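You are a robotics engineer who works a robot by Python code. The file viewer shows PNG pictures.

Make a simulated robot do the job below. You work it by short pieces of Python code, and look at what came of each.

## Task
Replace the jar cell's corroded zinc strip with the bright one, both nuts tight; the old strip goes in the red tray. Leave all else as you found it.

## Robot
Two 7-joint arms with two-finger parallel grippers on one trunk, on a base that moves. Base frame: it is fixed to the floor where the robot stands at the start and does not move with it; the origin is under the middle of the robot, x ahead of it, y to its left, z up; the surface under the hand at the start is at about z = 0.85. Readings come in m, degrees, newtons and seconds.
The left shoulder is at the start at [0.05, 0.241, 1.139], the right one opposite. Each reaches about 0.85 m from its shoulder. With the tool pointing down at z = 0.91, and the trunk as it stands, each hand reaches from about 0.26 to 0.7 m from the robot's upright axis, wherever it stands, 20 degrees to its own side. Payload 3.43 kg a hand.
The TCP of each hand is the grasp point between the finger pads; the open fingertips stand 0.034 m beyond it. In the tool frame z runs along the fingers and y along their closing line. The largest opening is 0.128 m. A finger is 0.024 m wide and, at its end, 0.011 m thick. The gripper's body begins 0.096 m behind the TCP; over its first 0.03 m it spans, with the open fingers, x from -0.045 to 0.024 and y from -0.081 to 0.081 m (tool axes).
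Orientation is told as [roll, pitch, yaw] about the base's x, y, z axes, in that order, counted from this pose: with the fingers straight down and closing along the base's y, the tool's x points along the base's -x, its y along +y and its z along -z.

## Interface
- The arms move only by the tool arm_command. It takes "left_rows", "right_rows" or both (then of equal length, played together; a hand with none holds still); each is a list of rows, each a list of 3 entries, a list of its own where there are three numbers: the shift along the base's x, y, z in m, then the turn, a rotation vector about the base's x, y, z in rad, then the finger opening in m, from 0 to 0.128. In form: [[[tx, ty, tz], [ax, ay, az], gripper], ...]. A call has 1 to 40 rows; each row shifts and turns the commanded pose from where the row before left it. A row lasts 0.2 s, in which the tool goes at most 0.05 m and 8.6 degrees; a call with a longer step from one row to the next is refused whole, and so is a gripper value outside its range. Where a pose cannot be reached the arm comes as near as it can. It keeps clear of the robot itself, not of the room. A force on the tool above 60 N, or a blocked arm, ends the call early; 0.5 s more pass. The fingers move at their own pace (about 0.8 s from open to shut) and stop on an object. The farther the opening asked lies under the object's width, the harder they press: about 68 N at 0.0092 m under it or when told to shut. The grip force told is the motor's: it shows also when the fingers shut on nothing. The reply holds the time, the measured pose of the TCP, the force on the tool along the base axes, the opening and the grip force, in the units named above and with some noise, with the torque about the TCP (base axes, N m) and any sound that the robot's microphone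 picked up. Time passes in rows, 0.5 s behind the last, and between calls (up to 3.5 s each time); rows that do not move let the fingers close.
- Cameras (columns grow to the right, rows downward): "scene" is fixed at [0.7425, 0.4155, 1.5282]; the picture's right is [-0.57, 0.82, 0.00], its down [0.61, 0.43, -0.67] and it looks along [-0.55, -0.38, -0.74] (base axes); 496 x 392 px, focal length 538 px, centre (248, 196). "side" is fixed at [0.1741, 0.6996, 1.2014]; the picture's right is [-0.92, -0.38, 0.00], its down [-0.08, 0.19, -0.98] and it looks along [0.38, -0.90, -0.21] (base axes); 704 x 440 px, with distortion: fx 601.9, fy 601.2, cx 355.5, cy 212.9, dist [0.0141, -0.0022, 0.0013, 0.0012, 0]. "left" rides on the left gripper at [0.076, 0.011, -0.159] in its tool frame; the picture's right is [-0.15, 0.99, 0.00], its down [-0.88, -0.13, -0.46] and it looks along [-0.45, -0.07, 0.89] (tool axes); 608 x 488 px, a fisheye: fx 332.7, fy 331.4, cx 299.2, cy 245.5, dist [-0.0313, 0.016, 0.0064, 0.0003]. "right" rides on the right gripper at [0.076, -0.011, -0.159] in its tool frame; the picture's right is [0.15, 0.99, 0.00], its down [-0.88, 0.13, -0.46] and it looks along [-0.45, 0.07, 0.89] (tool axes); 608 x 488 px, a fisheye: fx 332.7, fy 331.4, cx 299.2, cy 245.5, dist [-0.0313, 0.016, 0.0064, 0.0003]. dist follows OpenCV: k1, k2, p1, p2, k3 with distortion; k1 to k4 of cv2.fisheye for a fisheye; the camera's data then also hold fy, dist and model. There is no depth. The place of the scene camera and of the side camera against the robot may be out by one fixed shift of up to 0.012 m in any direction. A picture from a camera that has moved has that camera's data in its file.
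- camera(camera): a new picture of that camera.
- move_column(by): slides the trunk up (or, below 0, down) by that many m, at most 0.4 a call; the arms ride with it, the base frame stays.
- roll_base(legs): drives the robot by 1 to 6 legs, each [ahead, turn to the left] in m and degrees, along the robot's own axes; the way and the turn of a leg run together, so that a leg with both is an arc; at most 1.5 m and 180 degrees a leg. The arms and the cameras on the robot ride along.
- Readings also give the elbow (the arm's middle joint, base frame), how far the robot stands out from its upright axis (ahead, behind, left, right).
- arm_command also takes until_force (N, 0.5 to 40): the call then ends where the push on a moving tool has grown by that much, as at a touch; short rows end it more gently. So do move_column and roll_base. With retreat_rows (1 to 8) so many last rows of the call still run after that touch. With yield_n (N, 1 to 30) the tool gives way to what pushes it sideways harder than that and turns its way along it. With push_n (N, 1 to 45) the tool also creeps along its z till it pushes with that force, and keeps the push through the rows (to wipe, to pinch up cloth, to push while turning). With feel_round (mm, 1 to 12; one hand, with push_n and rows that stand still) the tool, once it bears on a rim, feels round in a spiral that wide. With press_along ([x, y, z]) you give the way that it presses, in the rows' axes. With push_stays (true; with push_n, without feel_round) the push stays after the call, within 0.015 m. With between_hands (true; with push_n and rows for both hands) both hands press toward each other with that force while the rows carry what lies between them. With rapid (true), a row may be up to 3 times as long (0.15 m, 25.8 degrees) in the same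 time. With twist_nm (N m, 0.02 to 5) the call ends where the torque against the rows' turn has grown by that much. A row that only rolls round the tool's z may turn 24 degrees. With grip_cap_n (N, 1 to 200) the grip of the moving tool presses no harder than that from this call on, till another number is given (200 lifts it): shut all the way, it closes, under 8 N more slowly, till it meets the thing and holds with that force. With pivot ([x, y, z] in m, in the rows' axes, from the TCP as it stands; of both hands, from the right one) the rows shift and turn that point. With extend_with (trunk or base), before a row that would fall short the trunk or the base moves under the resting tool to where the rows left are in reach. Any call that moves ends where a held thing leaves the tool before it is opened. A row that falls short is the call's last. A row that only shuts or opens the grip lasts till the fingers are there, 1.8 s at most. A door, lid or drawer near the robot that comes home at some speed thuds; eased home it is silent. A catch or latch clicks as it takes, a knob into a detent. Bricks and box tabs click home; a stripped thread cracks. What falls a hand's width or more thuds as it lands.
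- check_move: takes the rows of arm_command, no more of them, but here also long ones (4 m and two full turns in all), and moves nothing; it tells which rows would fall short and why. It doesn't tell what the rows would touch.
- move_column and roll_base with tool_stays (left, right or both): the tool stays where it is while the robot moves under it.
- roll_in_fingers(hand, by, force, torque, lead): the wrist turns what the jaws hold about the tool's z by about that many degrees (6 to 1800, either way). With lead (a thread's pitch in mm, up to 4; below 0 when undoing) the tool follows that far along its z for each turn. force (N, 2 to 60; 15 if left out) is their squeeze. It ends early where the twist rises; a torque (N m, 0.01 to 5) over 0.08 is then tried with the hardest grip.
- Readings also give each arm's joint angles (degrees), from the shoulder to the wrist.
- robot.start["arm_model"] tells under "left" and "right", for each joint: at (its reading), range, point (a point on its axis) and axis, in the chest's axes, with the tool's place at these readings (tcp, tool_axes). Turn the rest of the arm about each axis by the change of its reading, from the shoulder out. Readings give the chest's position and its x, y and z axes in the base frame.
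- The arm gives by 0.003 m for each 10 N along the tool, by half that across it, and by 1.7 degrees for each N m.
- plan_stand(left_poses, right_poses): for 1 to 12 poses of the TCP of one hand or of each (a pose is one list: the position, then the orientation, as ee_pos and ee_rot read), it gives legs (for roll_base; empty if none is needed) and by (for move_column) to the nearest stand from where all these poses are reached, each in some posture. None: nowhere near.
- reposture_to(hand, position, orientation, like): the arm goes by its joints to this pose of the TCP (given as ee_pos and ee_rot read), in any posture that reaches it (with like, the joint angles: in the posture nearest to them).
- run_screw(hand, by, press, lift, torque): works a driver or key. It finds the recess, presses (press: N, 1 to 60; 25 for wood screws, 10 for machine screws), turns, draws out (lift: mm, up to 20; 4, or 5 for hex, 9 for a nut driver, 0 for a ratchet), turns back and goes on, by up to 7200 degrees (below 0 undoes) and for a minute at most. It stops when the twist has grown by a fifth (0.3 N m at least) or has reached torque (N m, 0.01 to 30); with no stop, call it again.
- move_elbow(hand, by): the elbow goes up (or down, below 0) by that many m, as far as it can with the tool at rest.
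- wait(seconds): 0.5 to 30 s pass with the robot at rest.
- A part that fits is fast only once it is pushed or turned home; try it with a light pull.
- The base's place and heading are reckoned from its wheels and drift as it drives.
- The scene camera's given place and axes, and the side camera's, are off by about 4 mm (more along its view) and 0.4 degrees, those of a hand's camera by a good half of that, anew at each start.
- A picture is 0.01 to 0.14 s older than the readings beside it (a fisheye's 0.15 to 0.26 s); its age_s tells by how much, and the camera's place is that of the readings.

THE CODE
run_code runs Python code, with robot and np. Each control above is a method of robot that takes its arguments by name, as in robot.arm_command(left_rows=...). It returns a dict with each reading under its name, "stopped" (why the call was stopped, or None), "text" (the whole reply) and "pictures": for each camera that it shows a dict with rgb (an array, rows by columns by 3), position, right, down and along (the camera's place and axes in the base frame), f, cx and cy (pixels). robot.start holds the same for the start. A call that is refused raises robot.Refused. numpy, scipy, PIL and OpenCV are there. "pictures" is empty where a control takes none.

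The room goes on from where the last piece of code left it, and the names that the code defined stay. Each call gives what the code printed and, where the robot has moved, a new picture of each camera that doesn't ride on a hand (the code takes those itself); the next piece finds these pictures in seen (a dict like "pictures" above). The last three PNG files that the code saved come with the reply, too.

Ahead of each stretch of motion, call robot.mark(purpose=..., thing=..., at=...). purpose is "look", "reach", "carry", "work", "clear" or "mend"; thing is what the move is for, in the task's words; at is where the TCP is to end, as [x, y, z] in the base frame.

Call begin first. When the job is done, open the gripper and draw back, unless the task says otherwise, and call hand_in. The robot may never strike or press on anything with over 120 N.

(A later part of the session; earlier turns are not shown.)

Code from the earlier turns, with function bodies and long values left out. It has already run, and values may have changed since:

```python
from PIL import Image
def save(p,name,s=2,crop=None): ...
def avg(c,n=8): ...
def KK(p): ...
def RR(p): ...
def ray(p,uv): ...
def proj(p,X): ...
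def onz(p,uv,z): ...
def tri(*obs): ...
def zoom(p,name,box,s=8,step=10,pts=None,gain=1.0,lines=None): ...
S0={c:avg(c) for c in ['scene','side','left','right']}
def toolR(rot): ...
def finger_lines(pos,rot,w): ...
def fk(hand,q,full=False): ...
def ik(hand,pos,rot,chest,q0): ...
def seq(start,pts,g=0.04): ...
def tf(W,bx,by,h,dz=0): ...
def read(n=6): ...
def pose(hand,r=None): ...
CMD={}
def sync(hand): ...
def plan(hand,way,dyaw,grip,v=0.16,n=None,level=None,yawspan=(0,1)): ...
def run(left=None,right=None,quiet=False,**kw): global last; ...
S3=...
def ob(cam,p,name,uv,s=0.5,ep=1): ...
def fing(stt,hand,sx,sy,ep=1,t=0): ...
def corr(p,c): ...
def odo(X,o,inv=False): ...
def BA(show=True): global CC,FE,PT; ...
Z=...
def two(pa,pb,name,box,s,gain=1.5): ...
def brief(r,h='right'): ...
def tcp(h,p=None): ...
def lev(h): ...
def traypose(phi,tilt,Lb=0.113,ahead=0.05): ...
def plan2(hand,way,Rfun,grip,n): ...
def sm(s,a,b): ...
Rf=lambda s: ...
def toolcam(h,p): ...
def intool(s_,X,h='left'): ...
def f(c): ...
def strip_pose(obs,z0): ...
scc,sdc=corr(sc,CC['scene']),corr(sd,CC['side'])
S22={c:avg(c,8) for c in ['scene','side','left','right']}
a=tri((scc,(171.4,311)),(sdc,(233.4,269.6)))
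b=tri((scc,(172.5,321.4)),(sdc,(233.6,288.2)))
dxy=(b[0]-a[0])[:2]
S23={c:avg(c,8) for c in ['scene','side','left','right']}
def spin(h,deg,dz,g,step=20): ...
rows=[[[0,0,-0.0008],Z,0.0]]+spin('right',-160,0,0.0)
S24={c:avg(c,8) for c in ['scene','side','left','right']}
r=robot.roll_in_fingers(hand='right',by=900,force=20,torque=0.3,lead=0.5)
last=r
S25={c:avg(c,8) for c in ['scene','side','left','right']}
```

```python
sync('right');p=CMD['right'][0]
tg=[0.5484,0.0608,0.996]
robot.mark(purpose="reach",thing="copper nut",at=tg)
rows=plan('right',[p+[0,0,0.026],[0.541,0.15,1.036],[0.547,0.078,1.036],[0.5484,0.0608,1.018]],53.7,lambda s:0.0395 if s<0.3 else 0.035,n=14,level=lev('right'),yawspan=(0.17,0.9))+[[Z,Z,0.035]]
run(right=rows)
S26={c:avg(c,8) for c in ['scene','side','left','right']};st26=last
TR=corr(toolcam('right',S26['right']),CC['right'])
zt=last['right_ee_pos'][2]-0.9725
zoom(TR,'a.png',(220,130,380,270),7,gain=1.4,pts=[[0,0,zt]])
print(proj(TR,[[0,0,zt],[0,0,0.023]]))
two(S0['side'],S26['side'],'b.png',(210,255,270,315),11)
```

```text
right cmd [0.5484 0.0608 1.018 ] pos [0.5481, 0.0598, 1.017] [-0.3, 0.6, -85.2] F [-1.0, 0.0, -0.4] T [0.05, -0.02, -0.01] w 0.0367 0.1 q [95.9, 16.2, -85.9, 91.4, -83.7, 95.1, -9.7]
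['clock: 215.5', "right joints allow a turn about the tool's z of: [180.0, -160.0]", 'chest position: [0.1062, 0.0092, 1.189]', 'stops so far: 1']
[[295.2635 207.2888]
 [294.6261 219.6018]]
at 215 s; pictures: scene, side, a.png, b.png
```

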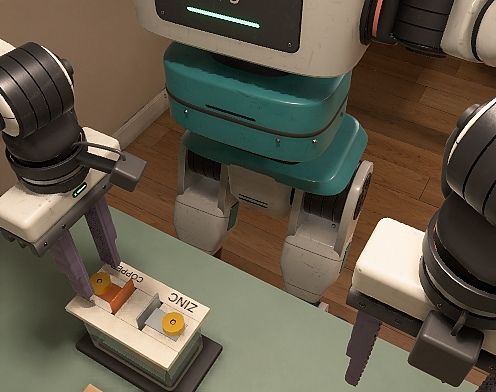

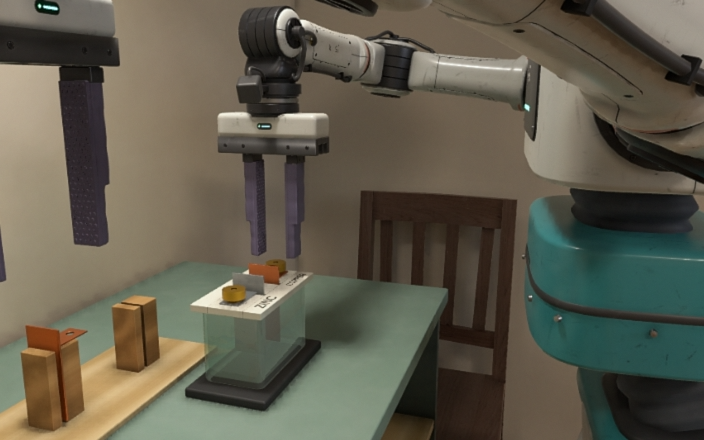

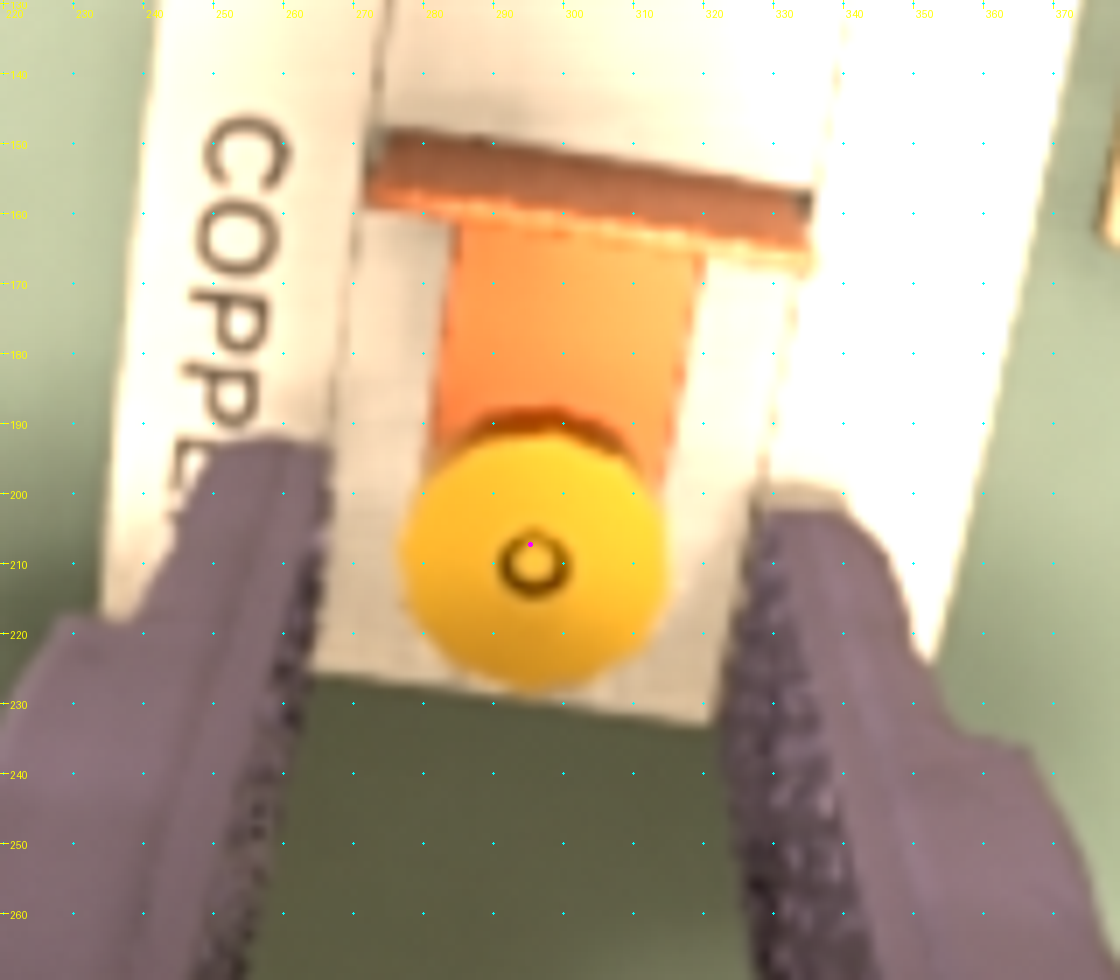

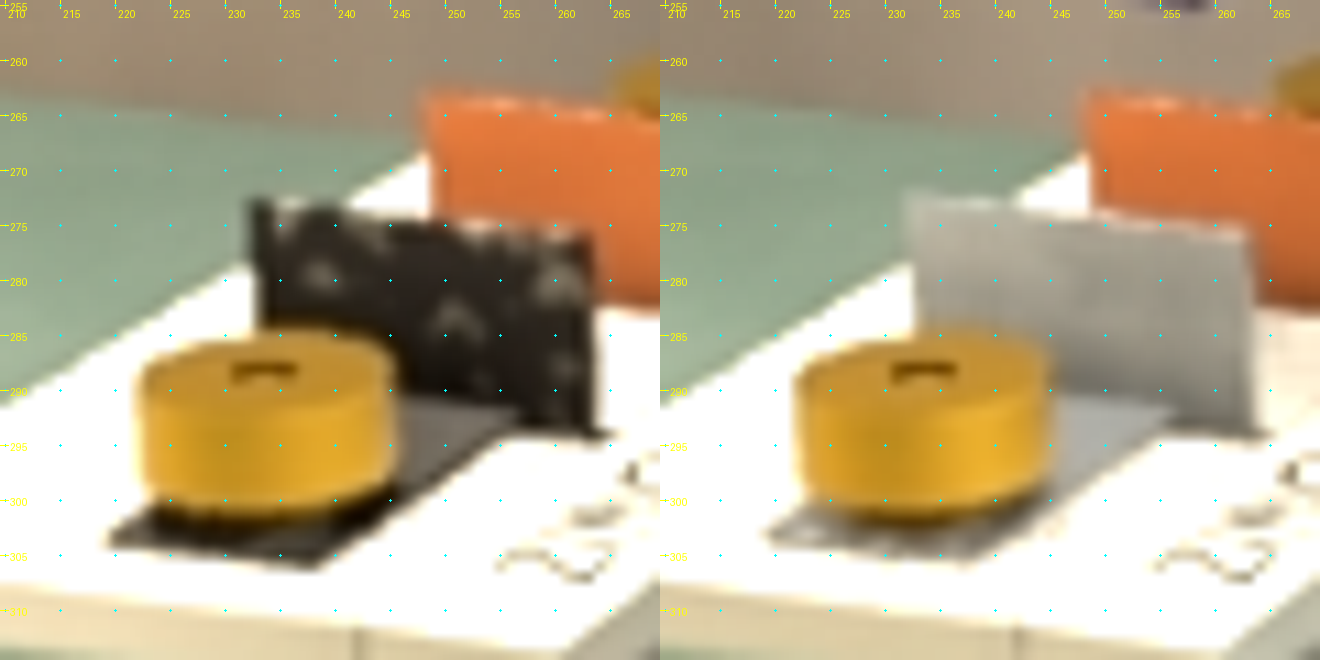

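```python
run(right=plan('right',[[0.5484,0.0610,0.9965]],0,0.035,v=0.04),until_force=6)
if not last['stopped']:
    robot.mark(purpose="work",thing="copper nut",at=[0.5484,0.061,0.996])
    r=robot.roll_in_fingers(hand='right',by=120,force=20,torque=0.3,lead=0.5);last=r;brief(r)
S27={c:avg(c,6) for c in ['scene','side','right']};st27=last
zoom(S27['right'],'a.png',(220,130,380,270),6,gain=1.2)
```

```text
right cmd [0.5484 0.061  0.9965] pos [0.5485, 0.0602, 0.9963] [-0.3, 0.6, -85.2] F [0.8, 0.3, 0.5] T [-0.02, -0.03, -0.01] w 0.0367 0.0 q [94.0, 16.4, -87.2, 92.0, -85.6, 93.2, -9.6]
['clock: 216.8', "right joints allow a turn about the tool's z of: [180.0, -160.0]", 'chest position: [0.1063, 0.0092, 1.189]', 'stops so far: 1']
['clock: 225.2', 'right_ee_pos: [0.5488, 0.0603, 0.9962]', 'right_ee_rot: [-0.4, 0.4, -102.1]', 'right_contact_force: [0.5, 0.1, 0.0]', 'right_mean force: [-0.09, 0.01, -0.12]', 'right_torque: [0.01, 0.03, -0.03]', 'right_grip_width: 0.038', 'right_grip_force: 0.1', 'right_joint angles: [94.2, 16.3, -87.5, 91.9, -85.5, 93.1, 7.3]', 'right_elbow: [0.5085, -0.2363, 1.2114]', 'stops so far: 1', 'fingers rolled: 6.0', 'strokes: 2', 'stopped: the twist at the wrist rose to the torque asked for']
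at 225 s; pictures: scene, side, a.png
```

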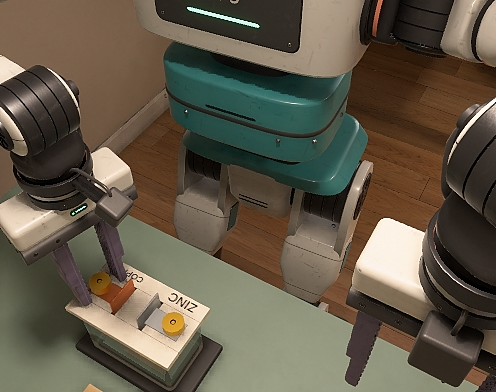

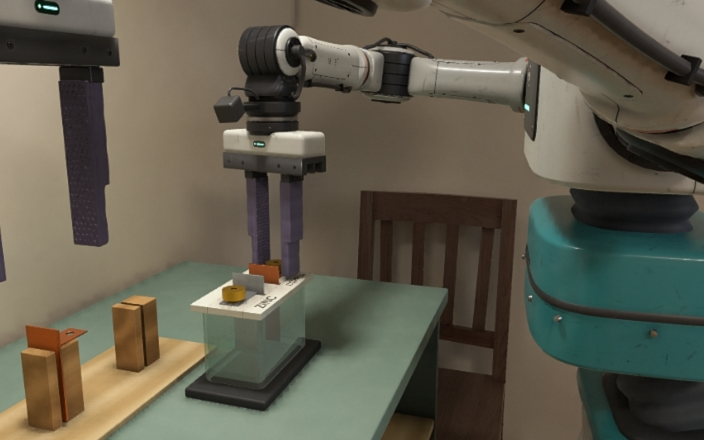

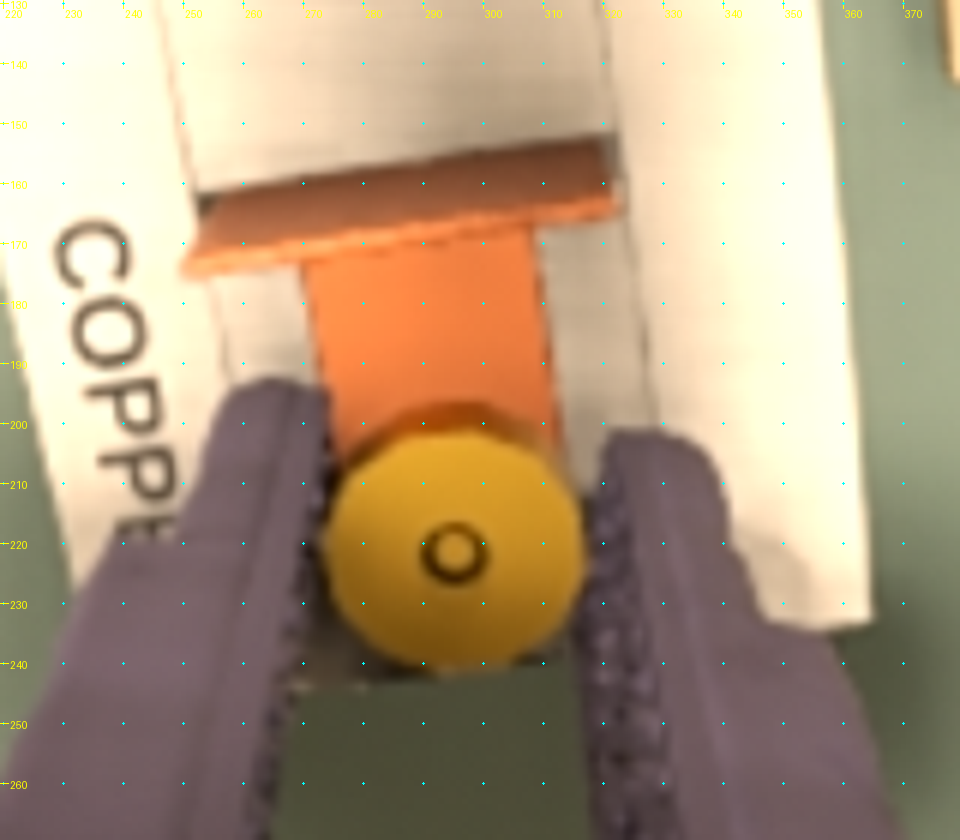

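```python
sync('right');p=CMD['right'][0]
robot.mark(purpose="clear",thing="jar cell",at=[0.49,-0.07,1.13])
run(right=plan('right',[p+[0,0,0.035],[0.535,0.03,1.085],[0.49,-0.07,1.13]],0,lambda s:0.038 if s<0.2 else 0.128,n=10)+[[Z,Z,0.128]])
S28={c:avg(c,6) for c in ['scene','side','left','right']}
two(S0['scene'],S28['scene'],'a.png',(55,245,235,392),4,gain=1.0)
a=Image.fromarray(np.hstack([S3['left']['rgb'],S28['left']['rgb']]).astype('uint8'));a.save('l.png')
save(S28['side'],'s.png',4,(0,230,350,440))
```

```text
right cmd [ 0.49 -0.07  1.13] pos [0.4901, -0.0702, 1.1303] [-0.4, 0.6, -102.0] F [-0.3, -0.4, 1.0] T [-0.01, -0.03, 0.01] w 0.1278 0.2 q [112.9, 39.1, -82.4, 111.9, -64.3, 102.4, 8.4]
['clock: 227.5', "right joints allow a turn about the tool's z of: [200.0, -180.0]", 'chest position: [0.1063, 0.0092, 1.189]', 'stops so far: 1']
at 228 s; pictures: scene, side, a.png, l.png, s.png
```

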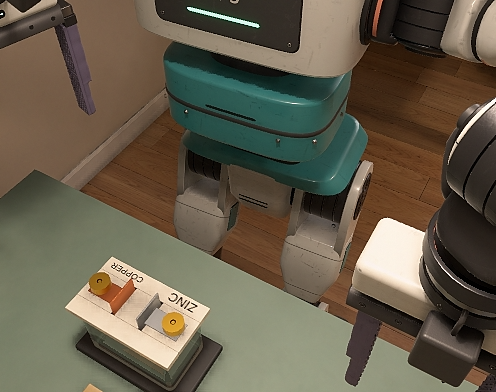

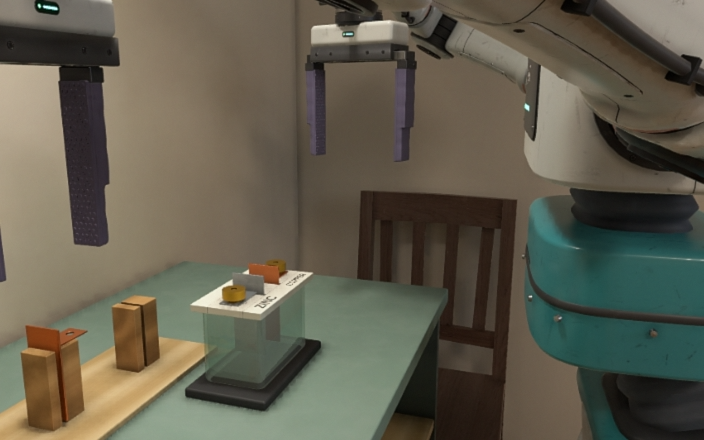

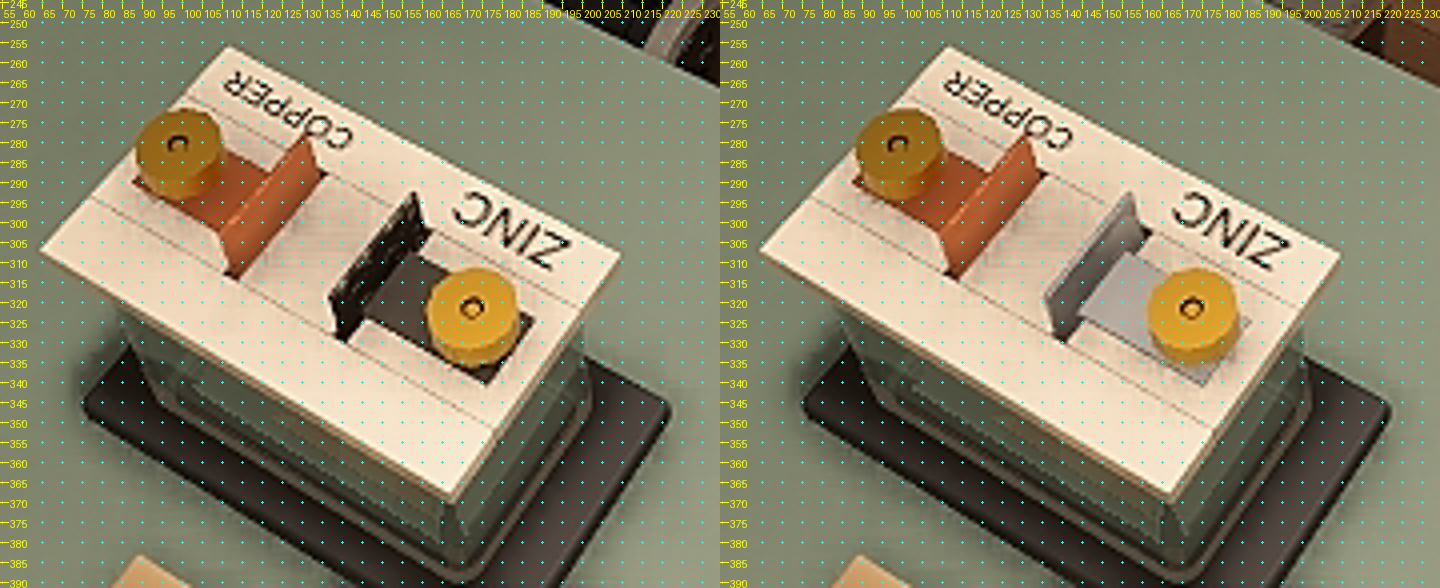

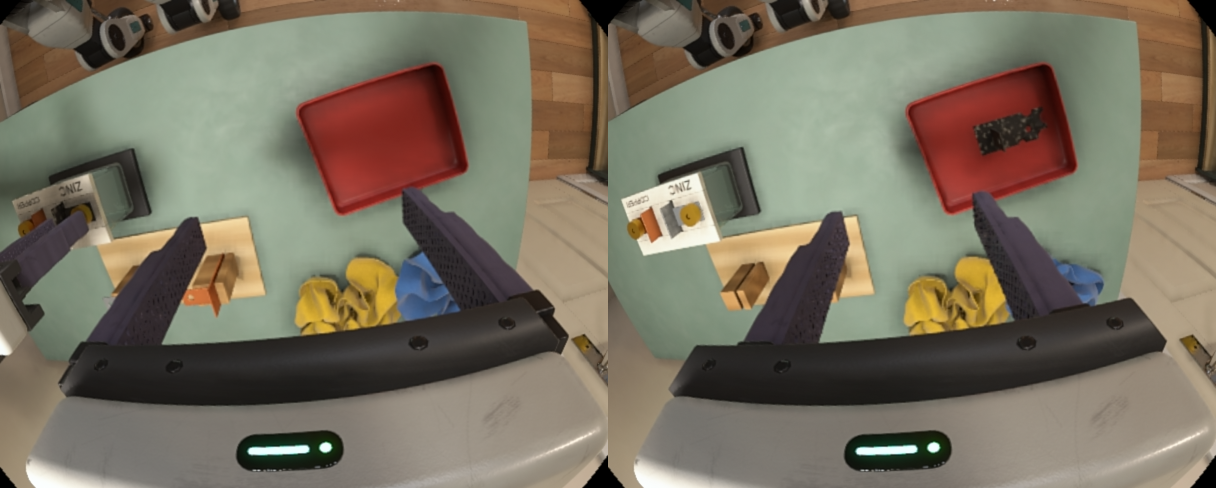

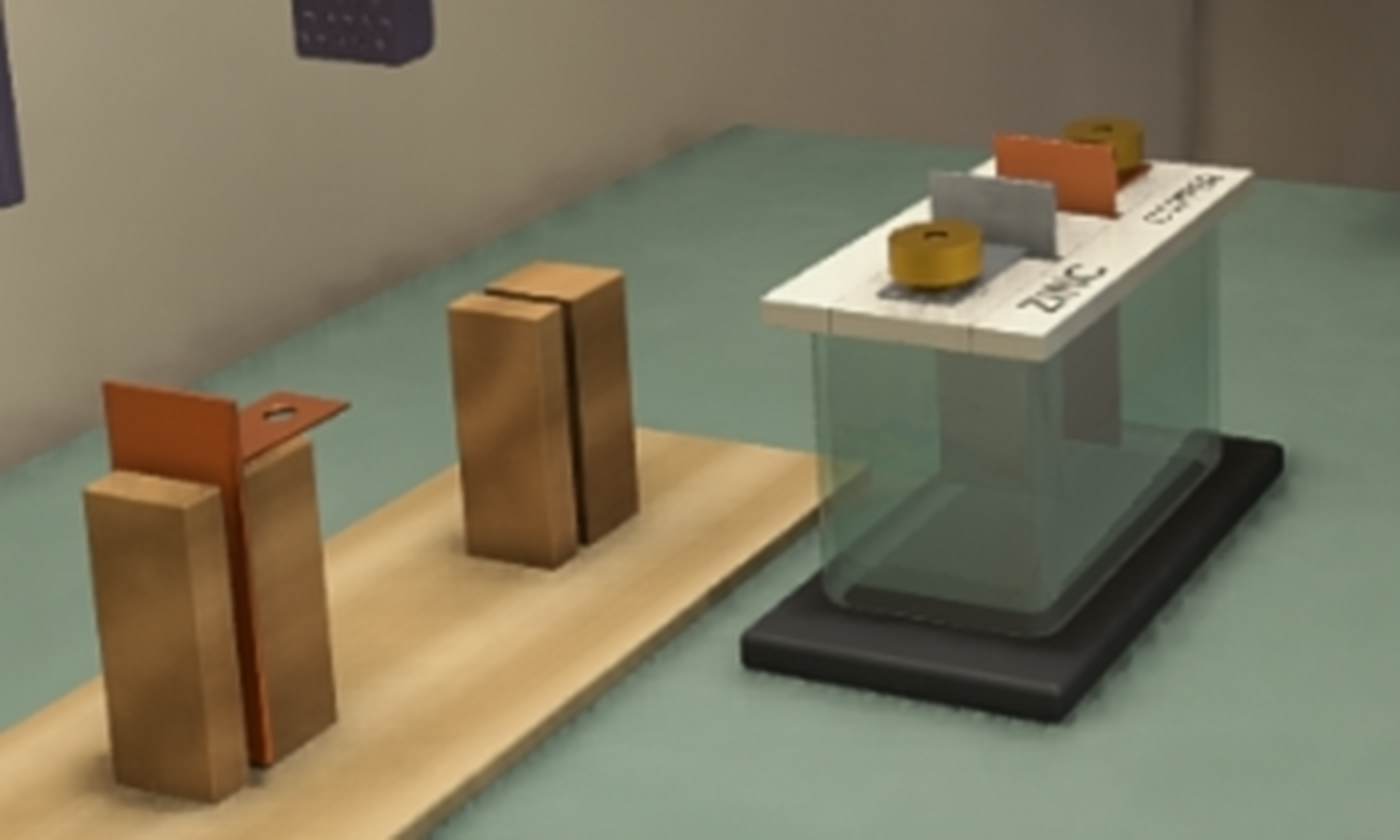

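Request:
hand_in()

```text
Handed in.
```

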